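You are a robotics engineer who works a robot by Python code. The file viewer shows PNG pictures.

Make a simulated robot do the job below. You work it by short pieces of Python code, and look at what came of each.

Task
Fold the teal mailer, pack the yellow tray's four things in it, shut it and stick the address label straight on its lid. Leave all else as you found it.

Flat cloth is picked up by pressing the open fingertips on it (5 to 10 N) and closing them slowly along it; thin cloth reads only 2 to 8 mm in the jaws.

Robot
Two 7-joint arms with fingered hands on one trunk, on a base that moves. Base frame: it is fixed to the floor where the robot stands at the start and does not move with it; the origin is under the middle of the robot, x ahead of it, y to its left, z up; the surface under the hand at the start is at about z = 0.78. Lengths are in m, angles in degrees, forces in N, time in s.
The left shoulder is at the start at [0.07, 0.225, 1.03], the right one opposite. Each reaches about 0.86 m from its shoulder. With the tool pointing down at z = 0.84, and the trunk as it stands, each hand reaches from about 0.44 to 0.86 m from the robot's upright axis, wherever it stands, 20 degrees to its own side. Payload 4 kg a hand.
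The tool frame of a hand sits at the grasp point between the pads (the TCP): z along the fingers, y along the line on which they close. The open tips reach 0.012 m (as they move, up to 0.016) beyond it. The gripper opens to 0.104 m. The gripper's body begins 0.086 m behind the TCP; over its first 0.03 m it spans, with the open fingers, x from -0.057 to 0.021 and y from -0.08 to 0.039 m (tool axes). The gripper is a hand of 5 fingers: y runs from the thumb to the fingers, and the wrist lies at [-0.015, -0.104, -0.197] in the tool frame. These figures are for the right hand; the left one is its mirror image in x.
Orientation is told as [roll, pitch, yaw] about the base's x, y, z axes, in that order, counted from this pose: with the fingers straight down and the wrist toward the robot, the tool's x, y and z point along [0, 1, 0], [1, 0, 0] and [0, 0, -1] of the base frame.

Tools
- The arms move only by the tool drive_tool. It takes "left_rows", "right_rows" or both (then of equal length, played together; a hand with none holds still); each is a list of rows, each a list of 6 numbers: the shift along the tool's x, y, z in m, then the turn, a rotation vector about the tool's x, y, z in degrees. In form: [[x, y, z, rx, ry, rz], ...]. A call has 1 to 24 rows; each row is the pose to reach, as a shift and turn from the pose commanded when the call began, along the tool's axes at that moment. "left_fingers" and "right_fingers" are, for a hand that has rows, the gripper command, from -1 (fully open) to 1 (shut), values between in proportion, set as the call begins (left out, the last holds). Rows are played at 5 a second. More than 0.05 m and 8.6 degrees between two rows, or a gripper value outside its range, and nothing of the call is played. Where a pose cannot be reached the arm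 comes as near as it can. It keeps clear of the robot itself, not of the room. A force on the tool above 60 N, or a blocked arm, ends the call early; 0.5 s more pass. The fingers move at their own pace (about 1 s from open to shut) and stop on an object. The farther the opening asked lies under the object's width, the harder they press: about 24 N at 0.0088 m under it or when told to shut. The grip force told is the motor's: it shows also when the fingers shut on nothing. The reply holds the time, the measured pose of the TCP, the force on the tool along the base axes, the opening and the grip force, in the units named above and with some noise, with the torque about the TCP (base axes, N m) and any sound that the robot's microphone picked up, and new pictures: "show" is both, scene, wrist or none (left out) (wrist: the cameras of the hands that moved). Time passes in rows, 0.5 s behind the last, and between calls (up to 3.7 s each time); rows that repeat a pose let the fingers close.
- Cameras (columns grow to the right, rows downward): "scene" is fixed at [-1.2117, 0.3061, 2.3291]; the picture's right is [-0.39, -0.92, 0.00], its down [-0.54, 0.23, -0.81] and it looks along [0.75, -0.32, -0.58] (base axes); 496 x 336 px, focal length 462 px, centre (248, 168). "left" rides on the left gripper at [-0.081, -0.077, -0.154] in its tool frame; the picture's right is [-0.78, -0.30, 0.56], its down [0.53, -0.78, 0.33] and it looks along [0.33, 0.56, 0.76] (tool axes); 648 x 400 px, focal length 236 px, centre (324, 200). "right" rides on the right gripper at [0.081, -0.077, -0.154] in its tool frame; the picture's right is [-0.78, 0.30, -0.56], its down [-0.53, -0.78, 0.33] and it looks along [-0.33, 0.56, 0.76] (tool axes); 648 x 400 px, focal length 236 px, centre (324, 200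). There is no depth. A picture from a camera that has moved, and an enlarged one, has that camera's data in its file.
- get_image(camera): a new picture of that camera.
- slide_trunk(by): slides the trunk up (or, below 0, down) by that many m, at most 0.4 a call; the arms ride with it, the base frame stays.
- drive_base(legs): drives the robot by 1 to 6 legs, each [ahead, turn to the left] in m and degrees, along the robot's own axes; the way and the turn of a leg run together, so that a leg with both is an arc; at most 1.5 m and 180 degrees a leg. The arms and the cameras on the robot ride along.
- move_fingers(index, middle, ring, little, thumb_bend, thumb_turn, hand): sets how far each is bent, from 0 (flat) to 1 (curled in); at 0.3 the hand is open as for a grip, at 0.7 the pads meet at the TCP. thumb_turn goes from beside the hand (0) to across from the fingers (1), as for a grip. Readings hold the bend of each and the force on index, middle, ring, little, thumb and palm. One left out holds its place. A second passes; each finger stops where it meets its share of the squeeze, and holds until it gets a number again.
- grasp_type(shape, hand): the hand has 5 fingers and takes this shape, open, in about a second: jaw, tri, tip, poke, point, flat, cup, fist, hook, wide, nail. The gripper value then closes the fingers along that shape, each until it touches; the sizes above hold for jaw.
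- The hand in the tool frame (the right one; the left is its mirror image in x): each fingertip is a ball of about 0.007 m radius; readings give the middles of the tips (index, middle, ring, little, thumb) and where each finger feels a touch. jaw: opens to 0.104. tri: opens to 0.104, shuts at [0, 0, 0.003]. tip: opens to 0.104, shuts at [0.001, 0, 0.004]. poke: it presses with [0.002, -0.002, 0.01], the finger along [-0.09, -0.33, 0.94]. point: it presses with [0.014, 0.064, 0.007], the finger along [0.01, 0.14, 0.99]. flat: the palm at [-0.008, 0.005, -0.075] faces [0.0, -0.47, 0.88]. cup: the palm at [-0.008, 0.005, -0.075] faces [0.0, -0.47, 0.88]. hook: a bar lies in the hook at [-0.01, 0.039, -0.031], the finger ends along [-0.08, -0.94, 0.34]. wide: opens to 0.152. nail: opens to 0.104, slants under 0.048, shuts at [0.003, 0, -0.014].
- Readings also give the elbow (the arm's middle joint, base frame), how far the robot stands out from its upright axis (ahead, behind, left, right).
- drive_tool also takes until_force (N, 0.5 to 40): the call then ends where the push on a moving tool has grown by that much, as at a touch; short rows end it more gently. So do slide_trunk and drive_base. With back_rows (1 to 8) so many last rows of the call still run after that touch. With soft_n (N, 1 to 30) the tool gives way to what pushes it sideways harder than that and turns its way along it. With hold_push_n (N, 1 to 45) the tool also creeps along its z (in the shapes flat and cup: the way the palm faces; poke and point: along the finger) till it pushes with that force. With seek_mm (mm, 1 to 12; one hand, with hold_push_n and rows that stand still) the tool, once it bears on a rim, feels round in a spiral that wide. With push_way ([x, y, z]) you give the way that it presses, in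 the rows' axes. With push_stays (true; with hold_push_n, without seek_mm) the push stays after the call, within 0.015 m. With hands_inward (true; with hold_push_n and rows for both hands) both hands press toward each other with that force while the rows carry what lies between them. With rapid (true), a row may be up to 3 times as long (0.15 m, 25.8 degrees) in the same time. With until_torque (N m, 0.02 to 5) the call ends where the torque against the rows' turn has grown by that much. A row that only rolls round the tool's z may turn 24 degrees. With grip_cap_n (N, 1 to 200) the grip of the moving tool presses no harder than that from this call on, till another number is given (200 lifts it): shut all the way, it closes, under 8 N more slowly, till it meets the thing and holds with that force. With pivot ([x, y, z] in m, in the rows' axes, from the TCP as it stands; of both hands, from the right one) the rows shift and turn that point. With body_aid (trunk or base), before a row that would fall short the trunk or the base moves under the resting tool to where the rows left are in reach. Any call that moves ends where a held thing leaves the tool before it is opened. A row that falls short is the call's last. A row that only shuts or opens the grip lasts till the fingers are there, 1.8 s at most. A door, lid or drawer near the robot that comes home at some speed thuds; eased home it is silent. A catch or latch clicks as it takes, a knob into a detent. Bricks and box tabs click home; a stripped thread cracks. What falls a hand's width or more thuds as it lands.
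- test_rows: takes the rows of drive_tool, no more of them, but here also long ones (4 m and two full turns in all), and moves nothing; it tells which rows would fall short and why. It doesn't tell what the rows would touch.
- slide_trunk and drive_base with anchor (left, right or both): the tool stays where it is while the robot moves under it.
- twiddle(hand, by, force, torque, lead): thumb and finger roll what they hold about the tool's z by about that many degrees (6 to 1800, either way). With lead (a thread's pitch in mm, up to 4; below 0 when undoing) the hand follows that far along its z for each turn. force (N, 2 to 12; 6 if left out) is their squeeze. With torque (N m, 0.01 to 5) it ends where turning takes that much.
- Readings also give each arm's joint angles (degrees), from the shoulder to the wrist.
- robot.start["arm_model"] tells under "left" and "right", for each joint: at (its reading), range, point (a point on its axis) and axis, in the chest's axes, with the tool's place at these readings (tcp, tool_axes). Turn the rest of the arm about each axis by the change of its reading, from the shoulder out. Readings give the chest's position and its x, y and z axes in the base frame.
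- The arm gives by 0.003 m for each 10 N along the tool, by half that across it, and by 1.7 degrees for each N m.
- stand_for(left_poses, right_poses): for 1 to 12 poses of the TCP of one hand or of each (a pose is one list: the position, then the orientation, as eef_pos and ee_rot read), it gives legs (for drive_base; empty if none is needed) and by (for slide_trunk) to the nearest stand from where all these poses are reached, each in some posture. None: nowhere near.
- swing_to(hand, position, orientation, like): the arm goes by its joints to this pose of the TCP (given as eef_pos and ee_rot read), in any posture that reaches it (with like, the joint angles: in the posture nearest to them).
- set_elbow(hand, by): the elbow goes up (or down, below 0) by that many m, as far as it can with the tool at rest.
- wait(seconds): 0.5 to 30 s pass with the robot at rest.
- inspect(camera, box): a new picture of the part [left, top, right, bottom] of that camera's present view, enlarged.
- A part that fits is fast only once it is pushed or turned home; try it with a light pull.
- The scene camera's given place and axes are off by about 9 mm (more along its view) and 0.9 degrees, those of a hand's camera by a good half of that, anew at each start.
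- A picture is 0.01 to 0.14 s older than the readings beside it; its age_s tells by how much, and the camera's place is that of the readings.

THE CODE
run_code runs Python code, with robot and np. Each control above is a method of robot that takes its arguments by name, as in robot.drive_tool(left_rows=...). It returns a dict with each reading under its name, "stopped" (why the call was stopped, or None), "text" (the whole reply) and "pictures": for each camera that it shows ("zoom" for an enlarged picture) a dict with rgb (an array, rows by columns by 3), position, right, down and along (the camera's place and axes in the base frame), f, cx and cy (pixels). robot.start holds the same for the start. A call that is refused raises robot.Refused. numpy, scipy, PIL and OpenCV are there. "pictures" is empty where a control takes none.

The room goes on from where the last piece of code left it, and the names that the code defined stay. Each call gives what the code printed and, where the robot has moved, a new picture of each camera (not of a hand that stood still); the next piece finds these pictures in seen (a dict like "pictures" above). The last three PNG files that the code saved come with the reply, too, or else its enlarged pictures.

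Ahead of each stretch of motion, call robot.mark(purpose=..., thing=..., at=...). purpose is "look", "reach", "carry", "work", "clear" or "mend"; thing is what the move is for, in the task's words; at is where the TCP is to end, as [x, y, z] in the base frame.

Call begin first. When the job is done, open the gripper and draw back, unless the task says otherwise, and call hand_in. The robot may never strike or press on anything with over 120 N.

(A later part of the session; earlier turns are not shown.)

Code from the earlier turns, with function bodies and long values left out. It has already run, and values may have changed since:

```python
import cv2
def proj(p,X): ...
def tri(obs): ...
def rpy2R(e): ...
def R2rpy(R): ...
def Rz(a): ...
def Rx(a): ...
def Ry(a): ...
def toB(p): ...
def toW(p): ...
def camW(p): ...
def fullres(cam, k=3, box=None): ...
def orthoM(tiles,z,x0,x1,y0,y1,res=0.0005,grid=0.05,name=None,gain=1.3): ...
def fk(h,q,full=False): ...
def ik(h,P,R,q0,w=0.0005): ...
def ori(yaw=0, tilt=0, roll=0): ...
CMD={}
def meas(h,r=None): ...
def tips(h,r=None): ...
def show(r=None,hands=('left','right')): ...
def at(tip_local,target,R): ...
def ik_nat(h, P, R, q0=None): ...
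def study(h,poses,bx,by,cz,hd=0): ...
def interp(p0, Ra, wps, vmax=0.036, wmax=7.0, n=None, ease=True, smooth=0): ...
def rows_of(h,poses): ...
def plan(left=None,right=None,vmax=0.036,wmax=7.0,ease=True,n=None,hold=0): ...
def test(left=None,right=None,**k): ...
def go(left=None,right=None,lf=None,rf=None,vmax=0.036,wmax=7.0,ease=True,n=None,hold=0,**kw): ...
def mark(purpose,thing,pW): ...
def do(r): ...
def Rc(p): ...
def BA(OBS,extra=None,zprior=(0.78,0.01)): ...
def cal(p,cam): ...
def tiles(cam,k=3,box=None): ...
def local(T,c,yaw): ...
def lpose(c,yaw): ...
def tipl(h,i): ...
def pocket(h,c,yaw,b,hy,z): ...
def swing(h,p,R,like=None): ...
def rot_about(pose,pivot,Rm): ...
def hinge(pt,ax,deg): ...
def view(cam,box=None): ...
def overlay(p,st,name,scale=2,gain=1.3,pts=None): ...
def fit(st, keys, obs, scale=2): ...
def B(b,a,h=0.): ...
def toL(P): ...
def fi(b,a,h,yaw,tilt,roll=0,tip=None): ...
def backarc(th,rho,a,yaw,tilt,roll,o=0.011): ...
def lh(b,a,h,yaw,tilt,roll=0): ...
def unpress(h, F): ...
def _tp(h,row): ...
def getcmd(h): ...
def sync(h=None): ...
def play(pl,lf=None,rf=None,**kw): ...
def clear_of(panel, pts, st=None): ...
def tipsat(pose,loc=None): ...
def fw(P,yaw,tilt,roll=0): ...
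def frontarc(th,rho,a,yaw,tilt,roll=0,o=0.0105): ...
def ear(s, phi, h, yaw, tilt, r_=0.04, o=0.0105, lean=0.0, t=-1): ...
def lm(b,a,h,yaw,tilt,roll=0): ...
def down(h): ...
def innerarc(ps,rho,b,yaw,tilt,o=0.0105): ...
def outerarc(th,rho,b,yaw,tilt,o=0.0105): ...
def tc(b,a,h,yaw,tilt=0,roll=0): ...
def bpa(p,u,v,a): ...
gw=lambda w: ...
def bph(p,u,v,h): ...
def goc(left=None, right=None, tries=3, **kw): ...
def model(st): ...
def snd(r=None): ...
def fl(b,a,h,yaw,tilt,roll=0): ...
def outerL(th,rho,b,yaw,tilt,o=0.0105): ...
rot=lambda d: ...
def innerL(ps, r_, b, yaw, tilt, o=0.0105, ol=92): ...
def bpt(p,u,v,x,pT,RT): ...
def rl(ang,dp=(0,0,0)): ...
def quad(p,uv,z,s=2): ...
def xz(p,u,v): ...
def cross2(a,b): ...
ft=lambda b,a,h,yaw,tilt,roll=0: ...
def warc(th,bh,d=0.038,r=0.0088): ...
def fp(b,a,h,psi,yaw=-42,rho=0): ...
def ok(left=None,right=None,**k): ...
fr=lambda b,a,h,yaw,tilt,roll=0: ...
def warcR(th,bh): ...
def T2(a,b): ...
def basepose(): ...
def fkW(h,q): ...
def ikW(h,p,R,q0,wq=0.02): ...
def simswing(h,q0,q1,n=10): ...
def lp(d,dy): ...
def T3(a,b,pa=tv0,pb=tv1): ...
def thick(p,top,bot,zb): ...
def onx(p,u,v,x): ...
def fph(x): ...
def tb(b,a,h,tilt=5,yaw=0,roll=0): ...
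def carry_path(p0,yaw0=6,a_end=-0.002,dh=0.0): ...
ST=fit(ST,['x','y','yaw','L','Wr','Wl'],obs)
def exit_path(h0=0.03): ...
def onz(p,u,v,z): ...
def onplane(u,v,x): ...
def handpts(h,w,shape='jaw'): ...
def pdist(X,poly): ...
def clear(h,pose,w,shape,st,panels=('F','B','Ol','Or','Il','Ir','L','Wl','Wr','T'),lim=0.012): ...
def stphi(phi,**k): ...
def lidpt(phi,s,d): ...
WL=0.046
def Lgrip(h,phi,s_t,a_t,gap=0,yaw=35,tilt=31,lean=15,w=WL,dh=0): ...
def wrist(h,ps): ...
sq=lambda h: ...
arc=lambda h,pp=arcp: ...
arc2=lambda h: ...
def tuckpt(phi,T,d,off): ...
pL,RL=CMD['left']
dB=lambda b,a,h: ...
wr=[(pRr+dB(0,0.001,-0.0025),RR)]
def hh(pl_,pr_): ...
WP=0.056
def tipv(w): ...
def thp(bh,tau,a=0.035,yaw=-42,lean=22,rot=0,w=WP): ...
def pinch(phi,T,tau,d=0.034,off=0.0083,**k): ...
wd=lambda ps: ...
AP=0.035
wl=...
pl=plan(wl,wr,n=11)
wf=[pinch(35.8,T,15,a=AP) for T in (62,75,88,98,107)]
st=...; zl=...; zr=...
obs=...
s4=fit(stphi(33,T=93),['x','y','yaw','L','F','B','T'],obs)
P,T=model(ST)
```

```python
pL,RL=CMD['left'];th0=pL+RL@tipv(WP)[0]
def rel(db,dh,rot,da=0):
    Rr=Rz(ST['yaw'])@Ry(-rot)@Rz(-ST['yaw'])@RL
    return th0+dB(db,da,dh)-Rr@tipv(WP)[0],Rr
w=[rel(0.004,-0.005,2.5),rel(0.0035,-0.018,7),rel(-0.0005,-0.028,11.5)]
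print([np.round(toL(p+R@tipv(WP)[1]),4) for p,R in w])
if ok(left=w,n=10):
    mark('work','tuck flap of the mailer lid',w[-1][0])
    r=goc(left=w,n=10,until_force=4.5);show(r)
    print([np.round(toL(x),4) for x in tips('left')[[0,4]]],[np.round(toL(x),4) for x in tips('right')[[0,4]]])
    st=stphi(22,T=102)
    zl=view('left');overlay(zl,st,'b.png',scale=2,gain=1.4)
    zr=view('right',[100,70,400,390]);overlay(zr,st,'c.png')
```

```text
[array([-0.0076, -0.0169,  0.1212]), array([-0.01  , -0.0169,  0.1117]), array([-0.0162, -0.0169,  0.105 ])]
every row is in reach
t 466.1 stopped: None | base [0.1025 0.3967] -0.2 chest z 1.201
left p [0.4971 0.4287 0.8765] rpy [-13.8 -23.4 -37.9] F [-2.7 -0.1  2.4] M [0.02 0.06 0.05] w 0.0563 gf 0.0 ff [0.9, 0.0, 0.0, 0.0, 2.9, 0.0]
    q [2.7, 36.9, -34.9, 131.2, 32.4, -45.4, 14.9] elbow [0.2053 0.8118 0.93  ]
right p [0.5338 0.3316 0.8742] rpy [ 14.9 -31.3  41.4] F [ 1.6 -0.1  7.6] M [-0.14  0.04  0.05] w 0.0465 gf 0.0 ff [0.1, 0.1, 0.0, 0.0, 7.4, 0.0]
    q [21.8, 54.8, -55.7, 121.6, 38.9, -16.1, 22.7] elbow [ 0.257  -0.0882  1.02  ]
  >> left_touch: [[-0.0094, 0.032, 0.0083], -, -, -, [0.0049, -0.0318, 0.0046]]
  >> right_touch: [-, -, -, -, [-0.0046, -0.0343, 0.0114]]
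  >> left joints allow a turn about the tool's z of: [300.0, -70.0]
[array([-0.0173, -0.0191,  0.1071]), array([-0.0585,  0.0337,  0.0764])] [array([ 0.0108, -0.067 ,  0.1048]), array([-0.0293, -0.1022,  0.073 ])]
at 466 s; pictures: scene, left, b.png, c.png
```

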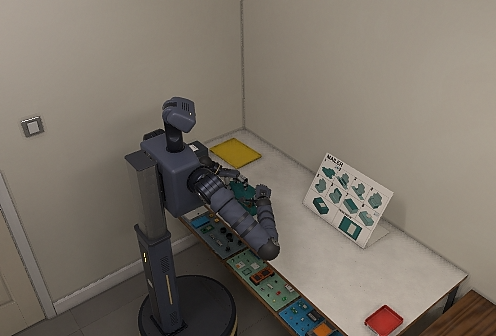

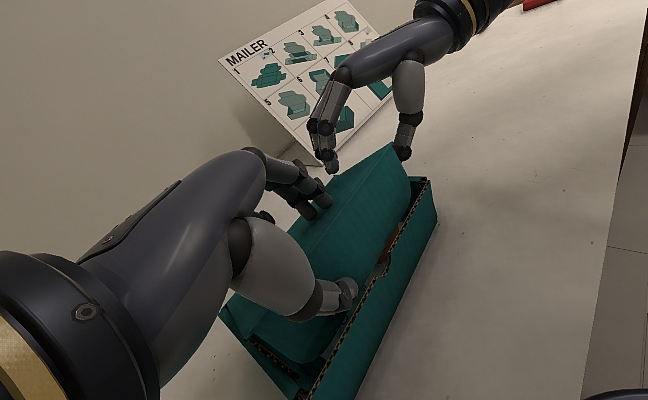

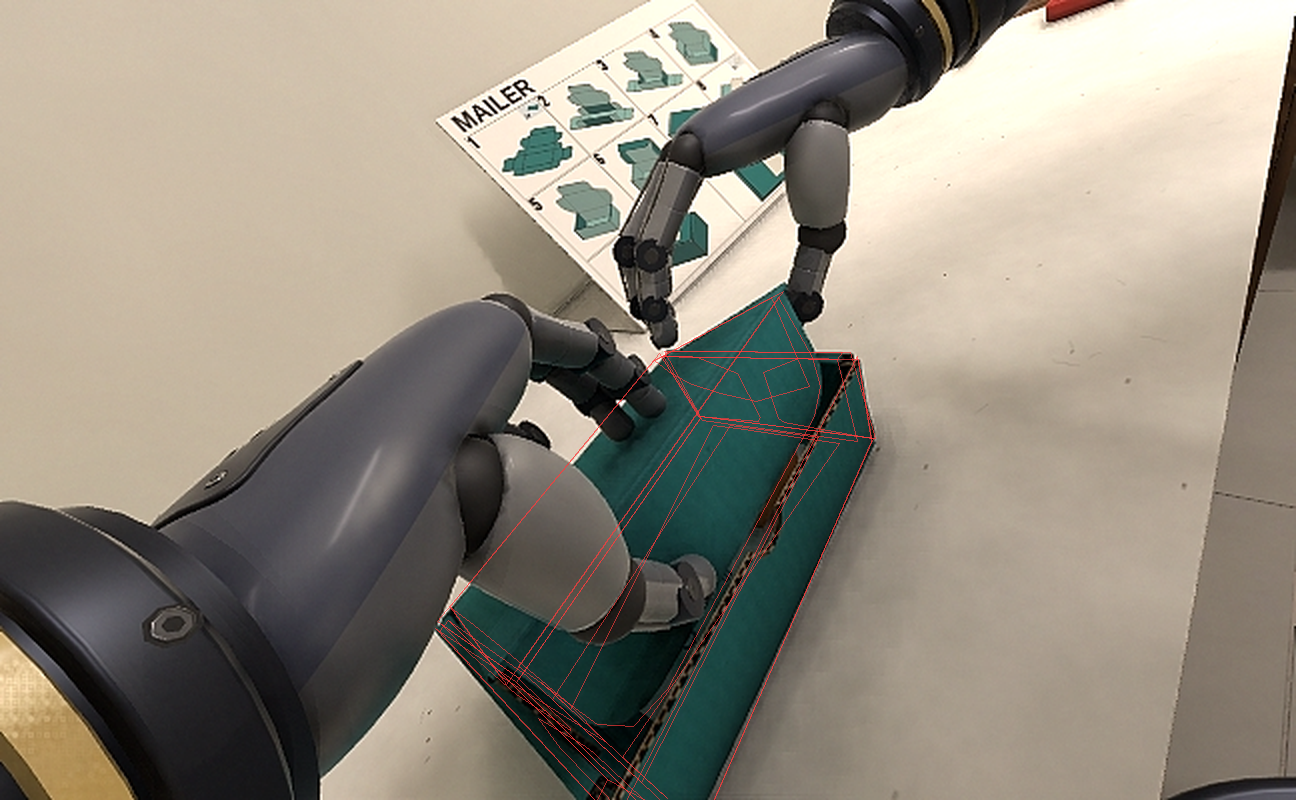

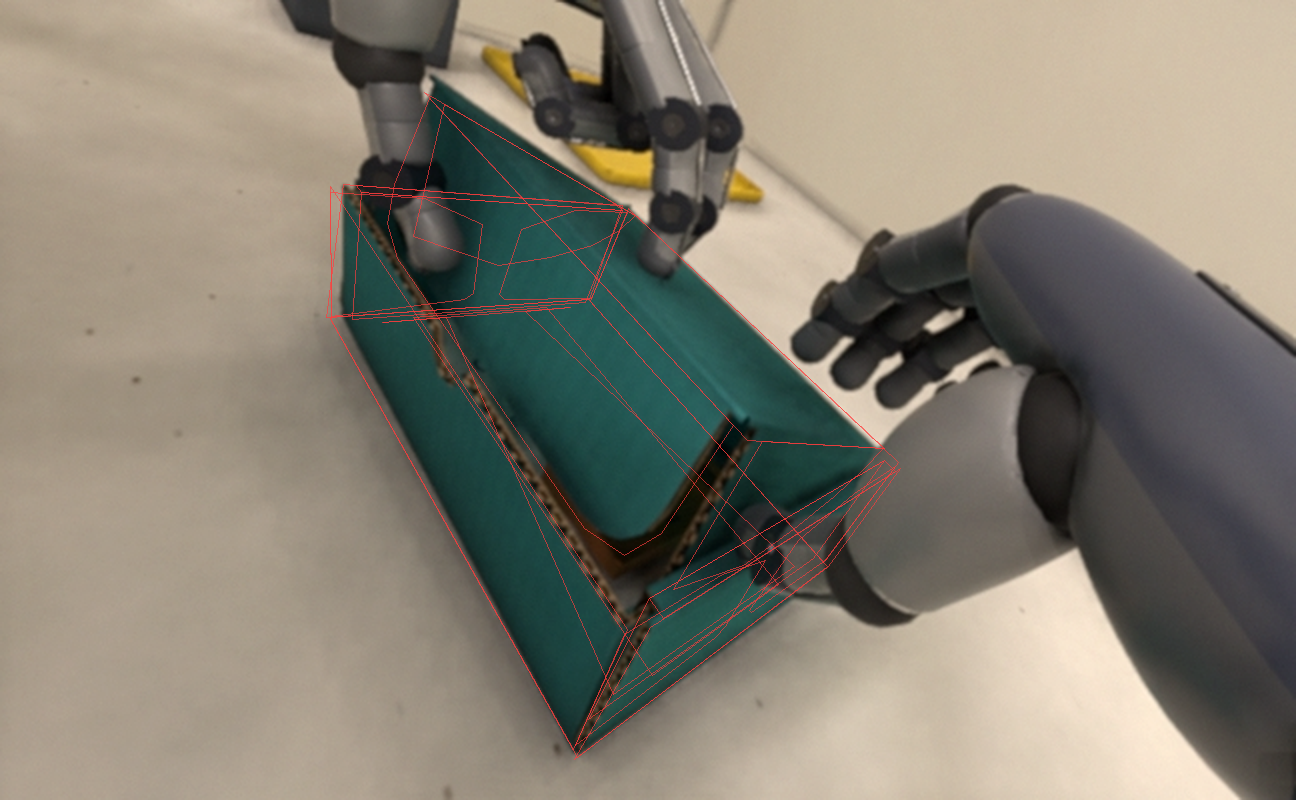

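```python
P,T=model(ST)
obs=[(zr,'F',3,341,303),(zr,'F',2,343,187),(zr,'F',1,632,628),(zr,'F',0,579,752),(zr,'L',1,750,424),(zr,'T',0,730,414),(zr,'L',2,432,77),(zr,'T',2,622,538),
     (zl,'L',1,786,286),(zl,'F',1,860,361),(zl,'F',0,876,445)]
s5=fit(stphi(24,T=102),['x','y','yaw','L','B','T'],obs)
print(180-s5['B']-s5['L']);ST.update(s5);P,T=model(ST)
print({k:np.round([toL(x) for x in P[k]],4).tolist() for k in ('F','L','T')})
print([np.round(toL(x),4) for x in tips('left')[[0,1,4]]],[np.round(toL(x),4) for x in tips('right')[[0,4]]])
overlay(zr,ST,'c.png')
sync()
def thq(b,h,tau,lean,a=0.034,yaw=-42):
    R=ori(yaw+ST['yaw'],tau)@Ry(-lean);return B(b,a,h)-R@tipv(WP)[0],R
tb0=toL(tips('left')[4]);print(tb0,R2rpy(Rz(-ST['yaw'])@CMD['left'][1]))
w=[thq(tb0[0]-0.001,0.0775,15.5,12),thq(-0.071,0.0775,9,9),thq(-0.083,0.073,7,8),thq(-0.084,0.060,7,8)]
for ps,phi in zip(w,(17,12,6,0)):
    print([np.round(toL(ps[0]+ps[1]@x),4) for x in (tipv(WP)[1],tipv(WP)[1]+[0.0167,0.001,0])],wd(ps),clear('left',ps,WP,'tri',stphi(phi,T=88)),hh(ps,CMD['right']))
ok(left=w,n=12)
```

```text
{'x': 0.5353, 'y': 0.4197, 'tilt': 0, 'B': 91.3, 'L': 64.1, 'yaw': 4.3, 'roll': 0, 'Or': 90, 'Br': 90, 'Wr': 89.8, 'F': 85.0, 'Fr': 90, 'Sr': 88, 'Ir': 92, 'Fl': 90, 'Bl': 90, 'Ol': 90, 'Sl': 88, 'Il': 92, 'Wl': 91.2, 'T': 105.3} res [ 2.  16.1  0.7 -0.2 -5.4 -2.3 -6.1 -5.6 -2.4  1.4  4.  -3.4 -2.6  1.9  2.   5.7 -1.4 -4.2 -3.3 -3.9 -5.1 -2.4]
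24.60000000000001
{'F': [[-0.062, -0.1005, -0.0011], [-0.0675, -0.1005, 0.0622], [-0.0675, 0.1005, 0.0622], [-0.062, 0.1005, -0.0011]], 'L': [[0.0606, -0.0925, 0.0624], [-0.049, -0.0925, 0.1125], [-0.049, 0.0925, 0.1125], [0.0606, 0.0925, 0.0624]], 'T': [[-0.049, -0.0875, 0.1125], [-0.0548, -0.0875, 0.077], [-0.0571, -0.082, 0.0632], [-0.0581, -0.067, 0.0573], [-0.0581, 0.067, 0.0573], [-0.0571, 0.082, 0.0632], [-0.0548, 0.0875, 0.077], [-0.049, 0.0875, 0.1125]]}
[array([-0.0191, -0.019 ,  0.1071]), array([-0.0065, -0.0044,  0.1024]), array([-0.0613,  0.0331,  0.0764])] [array([ 0.0099, -0.0663,  0.1048]), array([-0.0295, -0.1023,  0.073 ])]
[-0.0613  0.0331  0.0764] [-13.6612 -23.6476 -42.5705]
[array([-0.0165, -0.0181,  0.0973]), array([-0.0042, -0.0072,  0.0942])] 0.301 t0*-T:-8 i0*-L:3 m0*-L:3 t1*-L:4 t0*-F:8 (np.float64(0.045), 'i0', 'i0')
[array([-0.0238, -0.0193,  0.089 ]), array([-0.0117, -0.008 ,  0.0866])] 0.298 m0*-L:0 i0*-L:0 t0*-T:3 t0-L:7 t0*-F:7 (np.float64(0.042), 'i2*', 'i1*')
[array([-0.0355, -0.0196,  0.0819]), array([-0.0235, -0.0082,  0.0797])] 0.293 m0*-L:-0 i0*-L:1 t0*-F:11 (np.float64(0.045), 'i2*', 'i0')
[array([-0.0365, -0.0196,  0.0689]), array([-0.0245, -0.0082,  0.0667])] 0.299 m0*-L:-4 i0*-L:-2 t0*-F:8 (np.float64(0.044), 'i2*', 'i0')
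every row is in reach
at 466 s; pictures: scene, c.png
```

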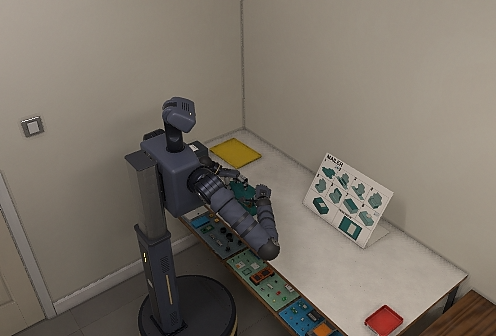

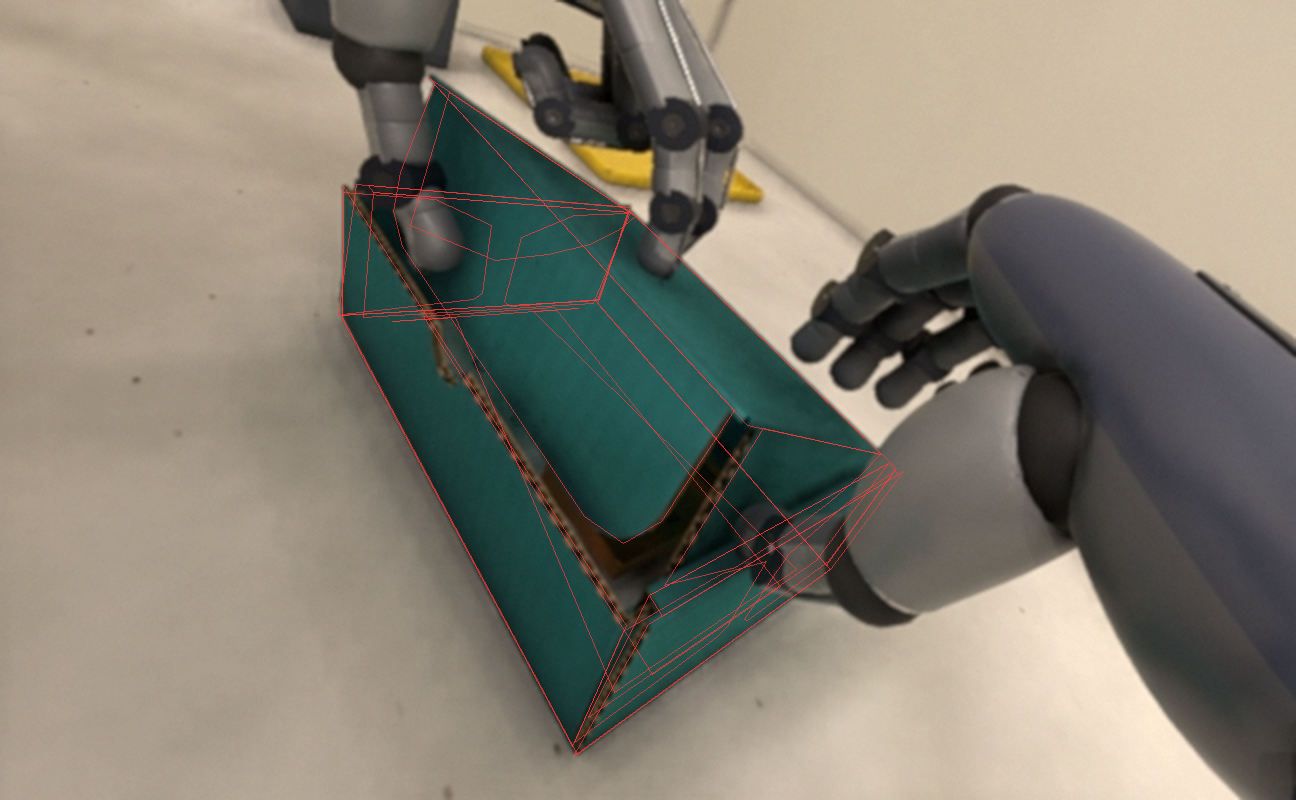

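```python
w=[thq(-0.0635,0.0772,15.5,12),thq(-0.072,0.0775,9,9),thq(-0.083,0.073,7,8),thq(-0.084,0.059,7,8)]
mark('work','mailer lid',w[-1][0])
r=goc(left=w,n=13,until_force=7);show(r)
print([np.round(toL(x),4) for x in tips('left')[[0,1,4]]],[np.round(toL(x),4) for x in tips('right')[[0,4]]])
st=stphi(0,T=88)
zl=view('left');overlay(zl,st,'b.png',scale=2,gain=1.4)
zr=view('right',[100,70,400,390]);overlay(zr,st,'c.png')
```

```text
t 469.5 stopped: None | base [0.1025 0.3966] -0.2 chest z 1.201
left p [0.4786 0.4252 0.8525] rpy [ -7.8  -7.4 -37.8] F [ 1.1 -1.1  3.7] M [-0.05 -0.16 -0.02] w 0.0549 gf 0.1 ff [0.0, 3.2, 0.1, 0.0, 0.0, 0.1]
    q [9.8, 30.2, -41.7, 131.9, 24.0, -70.4, 21.4] elbow [0.2365 0.7731 0.9152]
right p [0.5335 0.3314 0.8739] rpy [ 15.1 -31.2  41.2] F [ 0.2 -0.8  6.5] M [-0.11  0.1   0.01] w 0.0465 gf 0.0 ff [0.1, 0.0, 0.0, 0.0, 7.0, 0.1]
    q [21.7, 54.9, -55.7, 121.6, 38.9, -16.2, 22.8] elbow [ 0.257  -0.0882  1.02  ]
  >> left_touch: [-, [0.0135, 0.034, 0.0123], -, -, -]
  >> right_touch: [-, -, -, -, [-0.0045, -0.0337, 0.0113]]
  >> left joints allow a turn about the tool's z of: [240.0, -80.0]
[array([-0.0376, -0.0211,  0.0728]), array([-0.0241, -0.0066,  0.0697]), array([-0.0818,  0.0321,  0.0624])] [array([ 0.0096, -0.0665,  0.1045]), array([-0.0299, -0.1024,  0.0727])]
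at 470 s; pictures: scene, left, b.png, c.png
```

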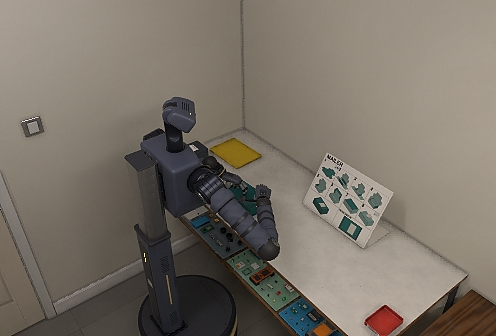

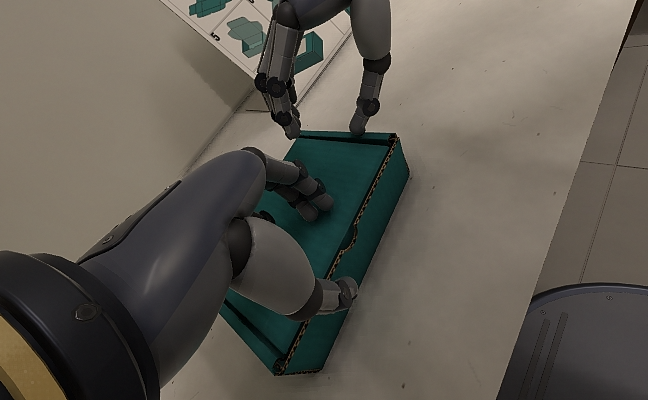

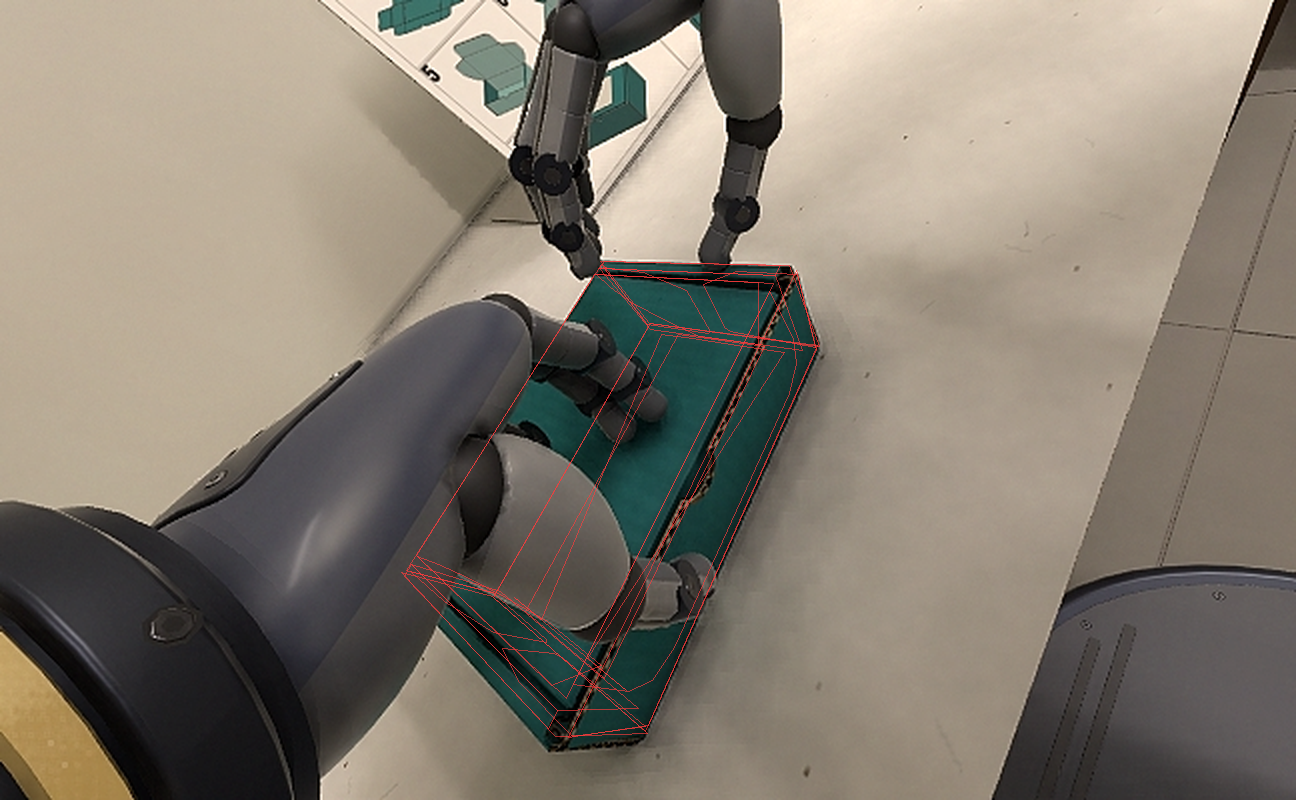

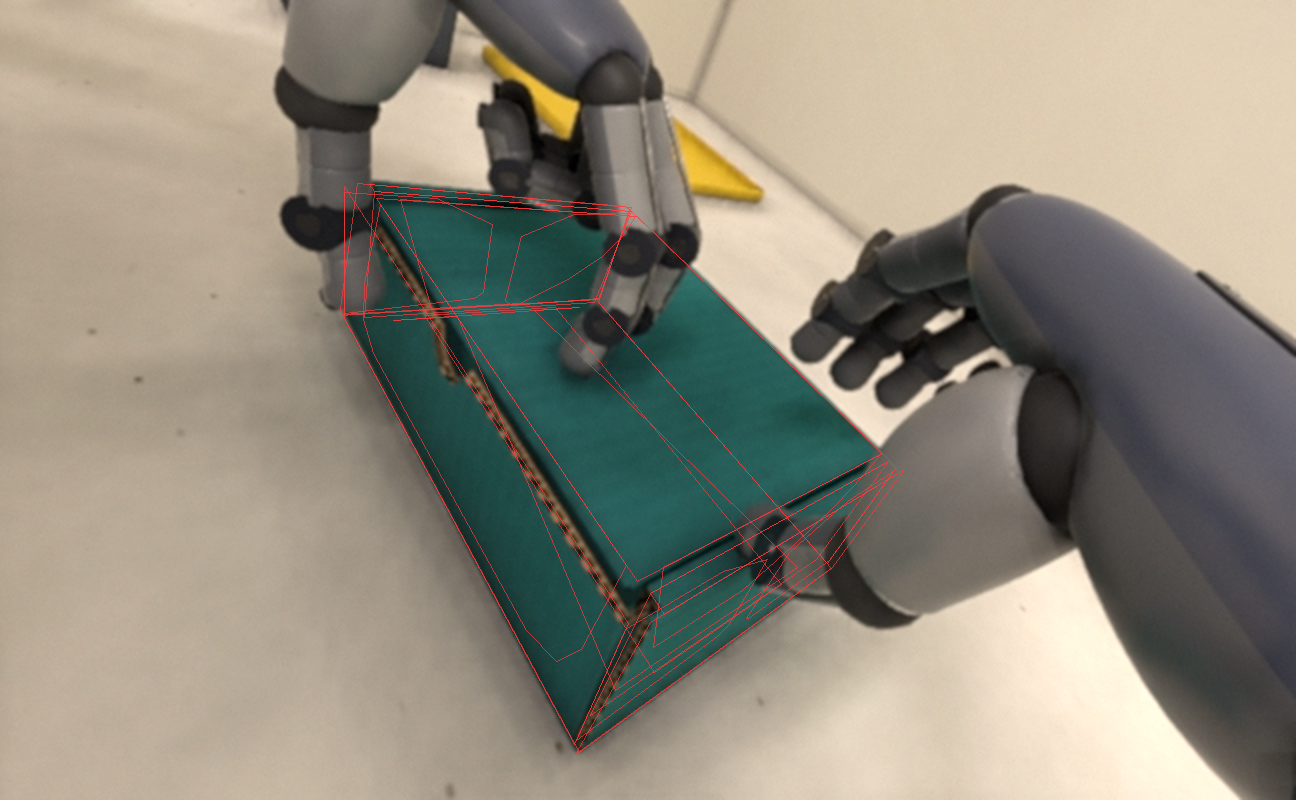

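```python
pL,RL=CMD['left']
r=go(left=[(pL+[0,0,-0.006],RL)],n=4,ease=False,until_force=4);show(r,('left',))
print([np.round(toL(x),4) for x in tips('left')[[0,1,4]]])
z1=view('right',[100,70,400,390]);overlay(z1,stphi(0,T=88),'a.png')
mark('clear','mailer lid',pL+[0,0,0.012])
r=go(left=[(pL+[0,0,0.012],RL)],n=5,ease=False);show(r,('left',))
zr=view('right',[100,70,400,390]);overlay(zr,stphi(0,T=88),'c.png')
```

```text
t 470.8 stopped: stopped in row 3 (left hand): the force on the tool changed by as much as was asked; the commanded pose now lies on the row's line, as far along as the tool got | base [0.1025 0.3966] -0.2 chest z 1.2009
left p [0.4789 0.4254 0.853 ] rpy [ -7.7  -7.6 -37.7] F [-0.4 -0.7  1.6] M [-0.06 -0.08 -0.04] w 0.0545 gf 0.1 ff [0.1, 2.0, 0.1, 0.0, 0.1, 0.1]
    q [9.8, 30.2, -41.8, 132.0, 23.7, -70.4, 21.4] elbow [0.2365 0.7731 0.9152]
  >> left_touch: [-, [0.0136, 0.0325, 0.0122], -, -, -]
  >> right_touch: [-, -, -, -, [-0.0029, -0.036, 0.0111]]
  >> left joints allow a turn about the tool's z of: [240.0, -80.0]
  >> stopped in row 3 (left hand): the force on the tool changed by as much as was asked; the commanded pose now lies on the row's line, as far along as the tool got
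[array([-0.0373, -0.0209,  0.0734]), array([-0.0237, -0.007 ,  0.07  ]), array([-0.0816,  0.0322,  0.0628])]
t 473.0 stopped: None | base [0.1025 0.3966] -0.2 chest z 1.2012
left p [0.4789 0.426  0.8607] rpy [ -8.1  -7.  -37.7] F [-0.  -0.4 -0.3] M [-0.01 -0.01  0.02] w 0.0551 gf 0.1 ff [0.1, 0.0, 0.0, 0.0, 0.1, 0.1]
    q [10.8, 30.0, -41.3, 132.8, 25.2, -72.4, 22.0] elbow [0.243  0.7733 0.9171]
  >> right_touch: [-, -, -, -, [-0.0026, -0.0345, 0.0124]]
  >> left joints allow a turn about the tool's z of: [240.0, -80.0]
at 473 s; pictures: scene, left, a.png, c.png
```

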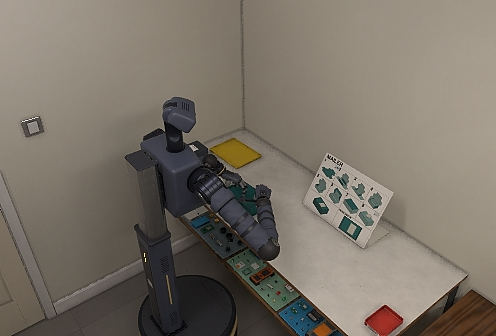

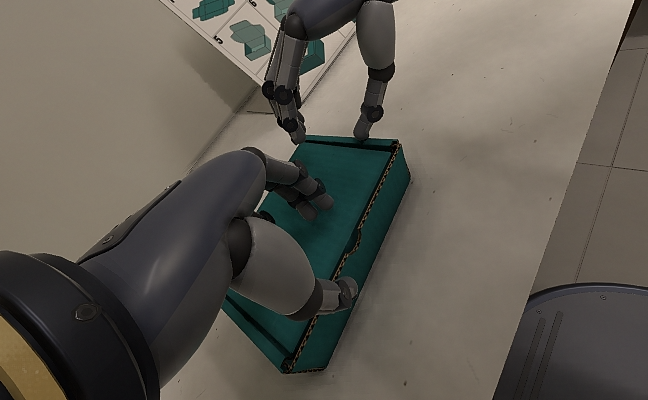

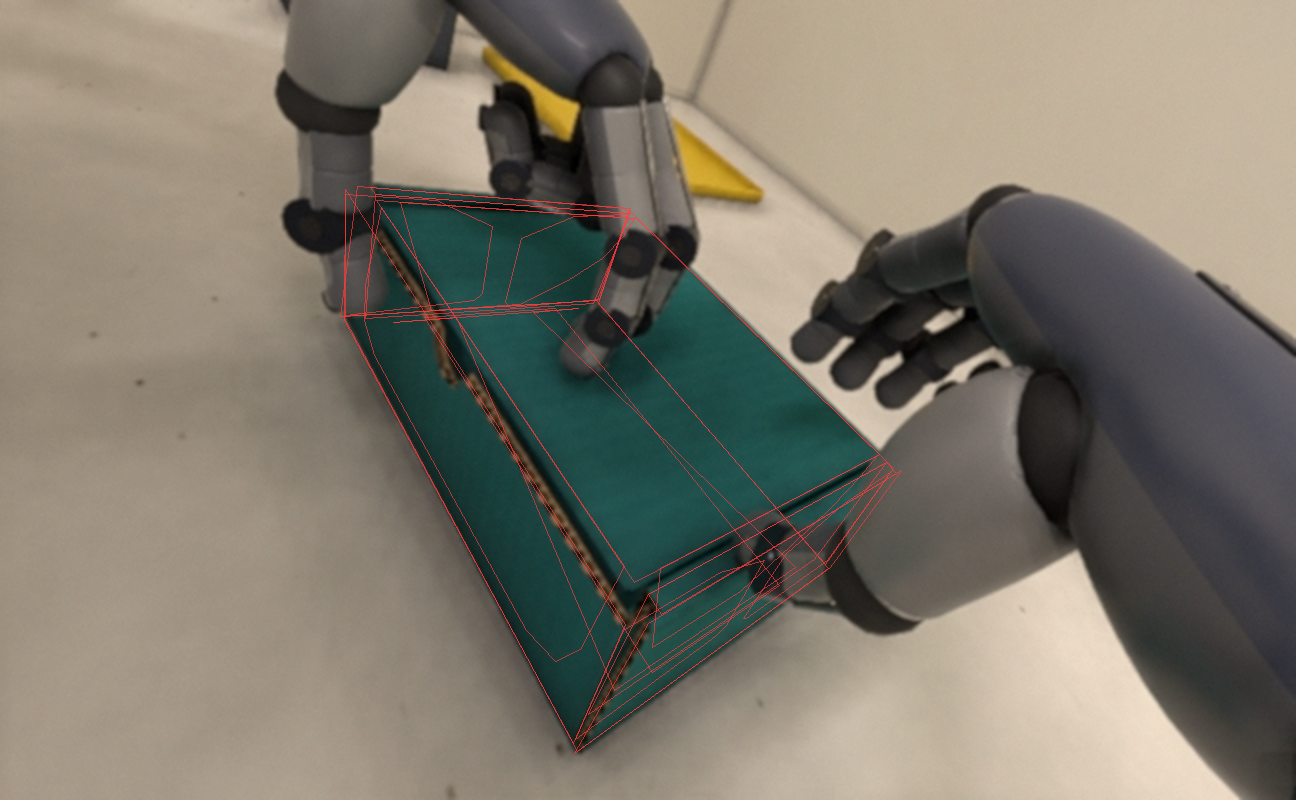

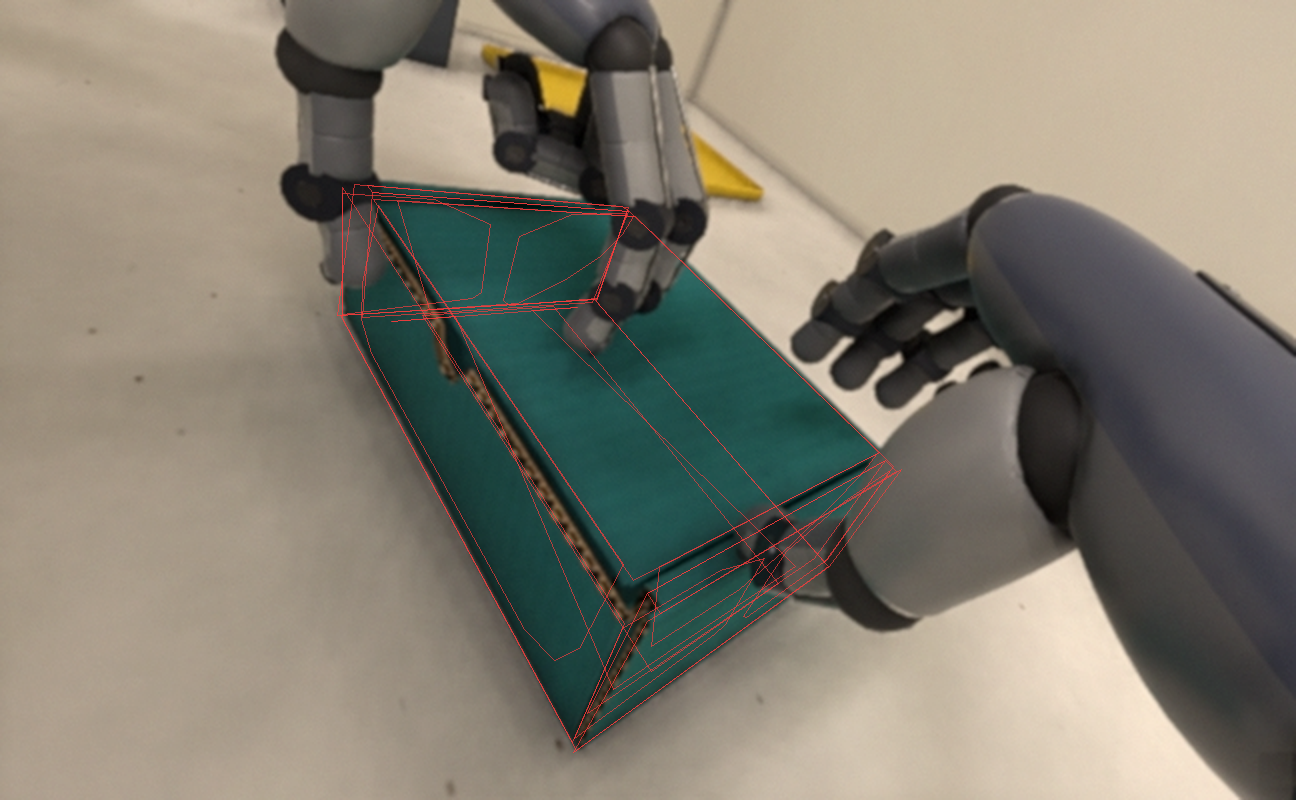

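```python
c1=view('scene',[298,150,398,250]);overlay(c1,None,'a.png',scale=2,gain=1.0)
c2=view('scene',[170,120,250,180]);overlay(c2,None,'b.png',scale=2,gain=1.2)
c3=view('left',[200,0,360,100]);overlay(c3,None,'c.png',scale=2,gain=1.2)
```

```text
at 473 s; pictures: a.png, b.png, c.png
```

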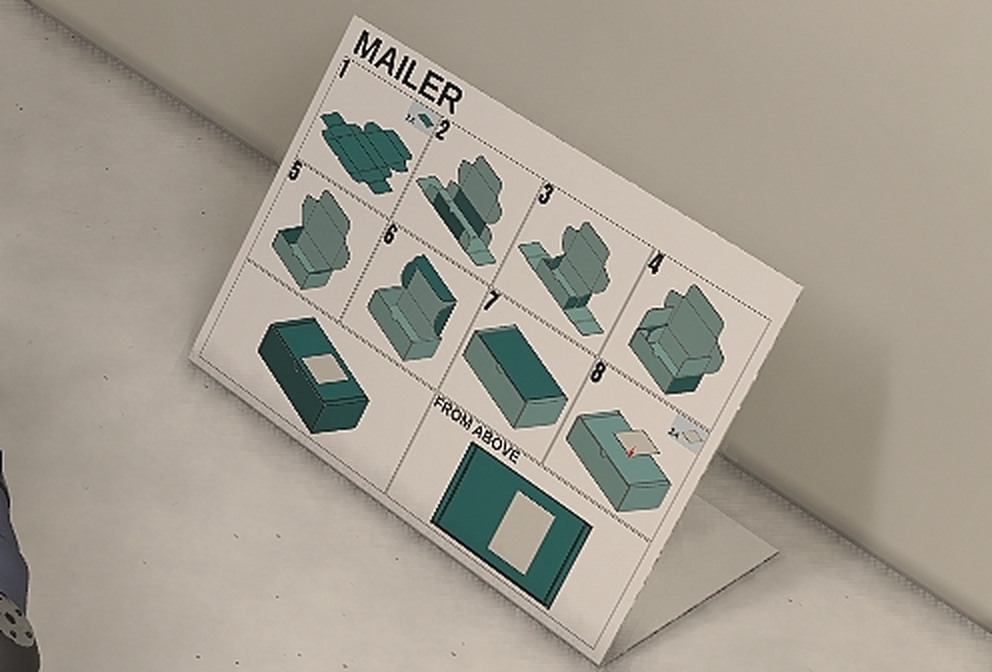

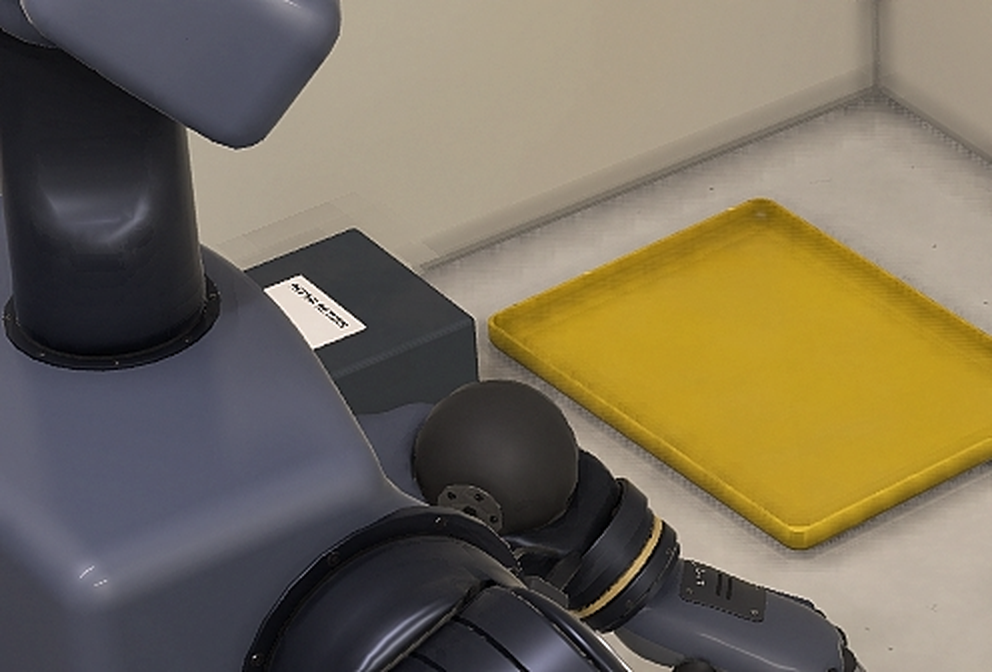

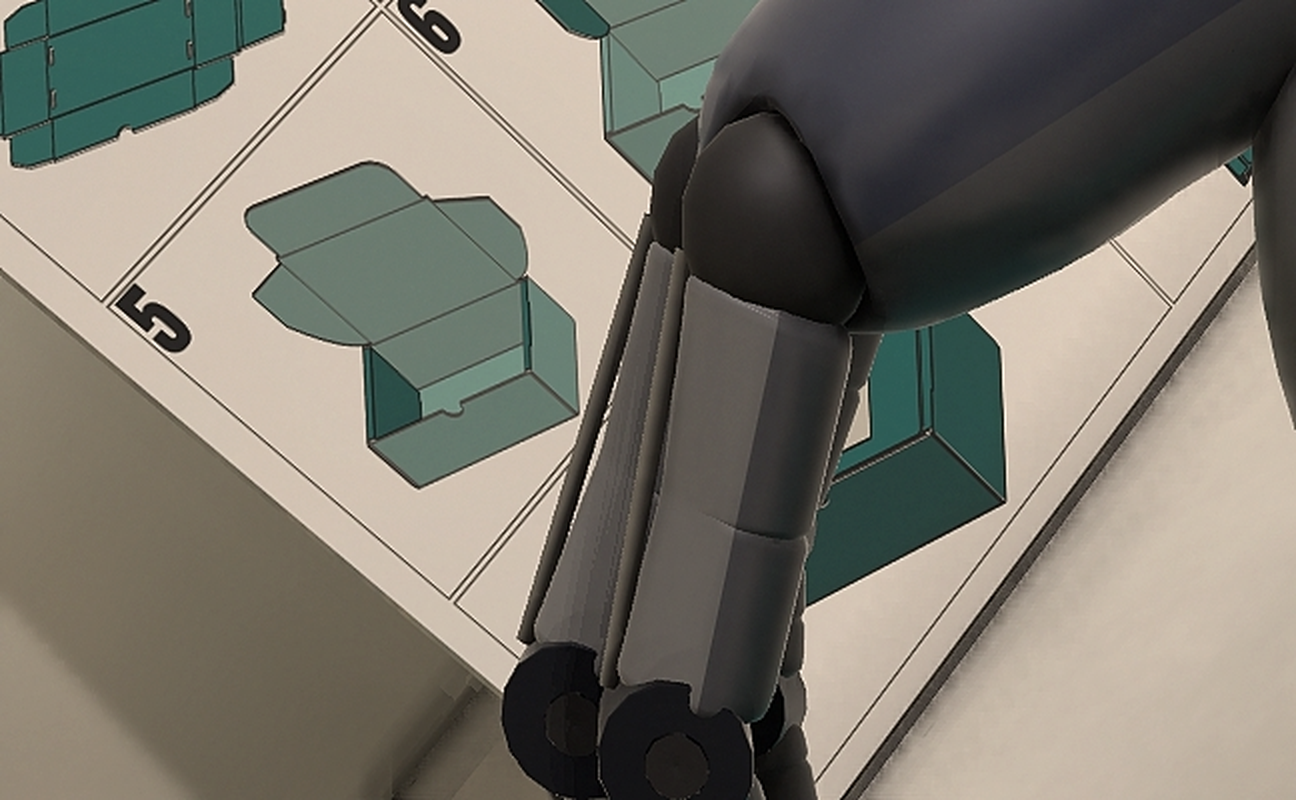

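```python
Hm=cv2.getPerspectiveTransform(np.float32([[473,441],[593,524],[550,609],[431,521]]),np.float32([[0.0635,0.104],[0.0635,-0.104],[-0.0635,-0.104],[-0.0635,0.104]]))
print(cv2.perspectiveTransform(np.float32([[[519,491],[554,514],[524,574],[489,549]]]),Hm))
sync()
A=lambda x,y,z,yaw,t,roll=0:(np.array([x,y,z]),ori(yaw,t,roll))
toLabel=[A(0.485,0.44,0.895,-34,18),A(0.50,0.56,0.90,-25,45),A(0.47,0.76,0.90,-8,55),A(0.44,0.94,0.895,0,56),A(0.45,0.957,0.855,0,72),A(0.485,0.957,0.85,0,72)]
poses=[(str(i),p,R) for i,(p,R) in enumerate(toLabel)]+[('place',*tb(-0.035,-0.02,0.092,70,0))]
for bx in (0.1025,0.0):
    print(bx);study('left',poses,bx,0.3967,1.2)
ok(left=toLabel,n=24)
ok(left=toLabel+[A(0.47,0.95,0.89,0,70),A(0.48,0.7,0.90,2,70),tb(-0.035,-0.02,0.11,70,0),tb(-0.035,-0.02,0.092,70,0)],n=24)
```

```text
[[[ 0.0426  0.0097]
  [ 0.0443 -0.0496]
  [-0.0463 -0.0504]
  [-0.047   0.0097]]]
0.1025
0        [ 20.  41. -57. 141.   6. -67.  42.] err 0.000 0.0 elbow [0.27 0.83 0.96] wrist [0.36 0.54 1.05]
1        [-33.  37.  -9. 136.  -7. -13.  31.] err 0.000 0.0 elbow [0.04 0.82 0.97] wrist [0.31 0.66 0.97]
2        [ -1.  92. -73. 124.  91.  74. -31.] err 0.000 0.0 elbow [0.18 0.95 1.19] wrist [0.25 0.81 0.93]
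3        [-16.   6.  69. 101. 105. -65. -80.] err 0.000 0.0 elbow [0.09 0.67 0.88] wrist [0.22 0.96 0.92]
4        [  -4.    6.   75.   78.  117.  -79. -102.] err 0.000 0.0 elbow [0.15 0.68 0.87] wrist [0.23 0.97 0.82]
5        [  -0.    7.   72.   75.  114.  -77. -104.] err 0.000 0.0 elbow [0.18 0.68 0.87] wrist [0.27 0.97 0.81]
place    [ -9.  11. -60. 102.  68.  67. -80.] err 0.000 0.0 elbow [0.13 0.67 0.88] wrist [0.28 0.4  0.84]
0.0
0        [ 36.  40. -60. 124.  19. -58.  41.] err 0.000 0.0 elbow [0.23 0.82 0.99] wrist [0.36 0.54 1.05]
1        [ -3.  48. -28. 123. -22. -19.  62.] err 0.000 0.0 elbow [0.07 0.86 0.97] wrist [0.31 0.66 0.97]
2        [  1.  83. -55. 115.  98.  55. -32.] err 0.000 0.0 elbow [0.08 0.95 1.15] wrist [0.25 0.81 0.93]
3        [ -7.  11.  56.  95.  99. -54. -79.] err 0.000 0.0 elbow [0.04 0.7  0.88] wrist [0.22 0.96 0.92]
4        [-17.  28.  30.  71. -13.  51.  48.] err 0.000 0.0 elbow [0.   0.79 0.92] wrist [0.23 0.97 0.82]
5        [-13.  35.  19.  66.   2.  50.  38.] err 0.000 0.0 elbow [0.03 0.82 0.94] wrist [0.27 0.97 0.81]
place    [  5.   8. -57.  93.  79.  63. -79.] err 0.000 0.0 elbow [0.11 0.65 0.87] wrist [0.28 0.4  0.84]
every row is in reach
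every row is in reach
at 473 s; pictures: scene
```

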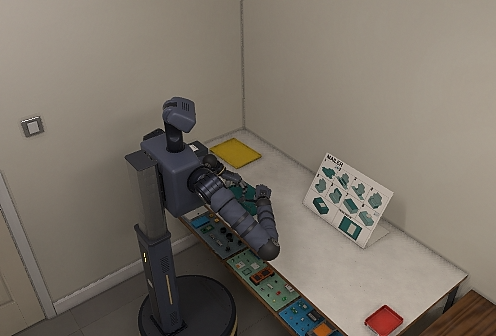

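```python
sync()
pRr,RR=CMD['right']
toLabel=[(CMD['left'][0]+[0,0.004,0.022],CMD['left'][1]),A(0.488,0.46,0.90,-34,22),A(0.50,0.57,0.90,-25,45),A(0.47,0.76,0.90,-8,55),A(0.44,0.945,0.893,0,56)]
RH=tc(0.04,-0.075,0.125,62,18)
wr=[(pRr+[0,0,0.02],RR),RH]
pl=plan(toLabel,wr,n=22)
pl['right']=interp(pRr,RR,wr,n=14)+[RH]*8
for i in range(0,22,1):
    print(i,clear('left',pl['left'][i],0.05,'tri',stphi(-1,T=88),lim=0.012),'|',clear('right',pl['right'][i],WL,'jaw',stphi(-1,T=88),lim=0.012),hh(pl['left'][i],pl['right'][i])[0])
t=robot.test_rows(left_rows=rows_of('left',pl['left']),right_rows=rows_of('right',pl['right']))['text'].split('\n')[0];print(t)
if 'every row is in reach' in t:
    mark('reach','address label on the printer',[0.485,0.957,0.85])
    r=play(pl,gw(0.04),None);show(r)
    vl=view('left');overlay(vl,None,'a.png',scale=2,gain=1.3,pts=[np.array([x,y,0.85]) for x,y in [(0.474,0.990),(0.566,0.992),(0.566,0.925),(0.474,0.924)]])
    vr=view('right');overlay(vr,stphi(-1,T=88),'c.png')
```

```text
0  | t0*-Or:8 t0*-Ir:9 0.049
1  |  0.057
2  |  0.067
3  |  0.075
4  |  0.092
5  |  0.115
6  |  0.138
7  |  0.162
8  |  0.188
9  |  0.217
10  |  0.246
11  |  0.274
12  |  0.302
13  |  0.331
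14  |  0.362
15  |  0.391
16  |  0.421
17  |  0.451
18  |  0.481
19  |  0.511
20  |  0.54
21  |  0.552
every row is in reach
t 477.8 stopped: None | base [0.1025 0.3966] -0.2 chest z 1.2012
left p [0.44   0.9453 0.8931] rpy [  0.1 -56.1  -0.4] F [-0.3 -0.4  0.7] M [ 0.02  0.06 -0.03] w 0.0413 gf 0.0 ff [0.0, 0.1, 0.0, 0.0, 0.0, 0.1]
    q [-54.5, 35.0, 38.4, 99.0, 4.6, 35.0, 46.1] elbow [-0.0314  0.8231  1.0338]
right p [0.5795 0.3473 0.9064] rpy [ -0.1 -17.9  66.3] F [ 0.4 -0.2  0. ] M [ 0.03 -0.01 -0.03] w 0.0458 gf 0.0 ff [0.1, 0.0, 0.0, 0.0, 0.0, 0.0]
    q [56.6, 49.4, -74.9, 113.7, 73.1, -33.9, -8.5] elbow [ 0.365  -0.0645  1.0759]
  >> left joints allow a turn about the tool's z of: [240.0, -160.0]
  >> right joints allow a turn about the tool's z of: [110.0, -180.0]
at 478 s; pictures: scene, right, left, a.png, c.png
```

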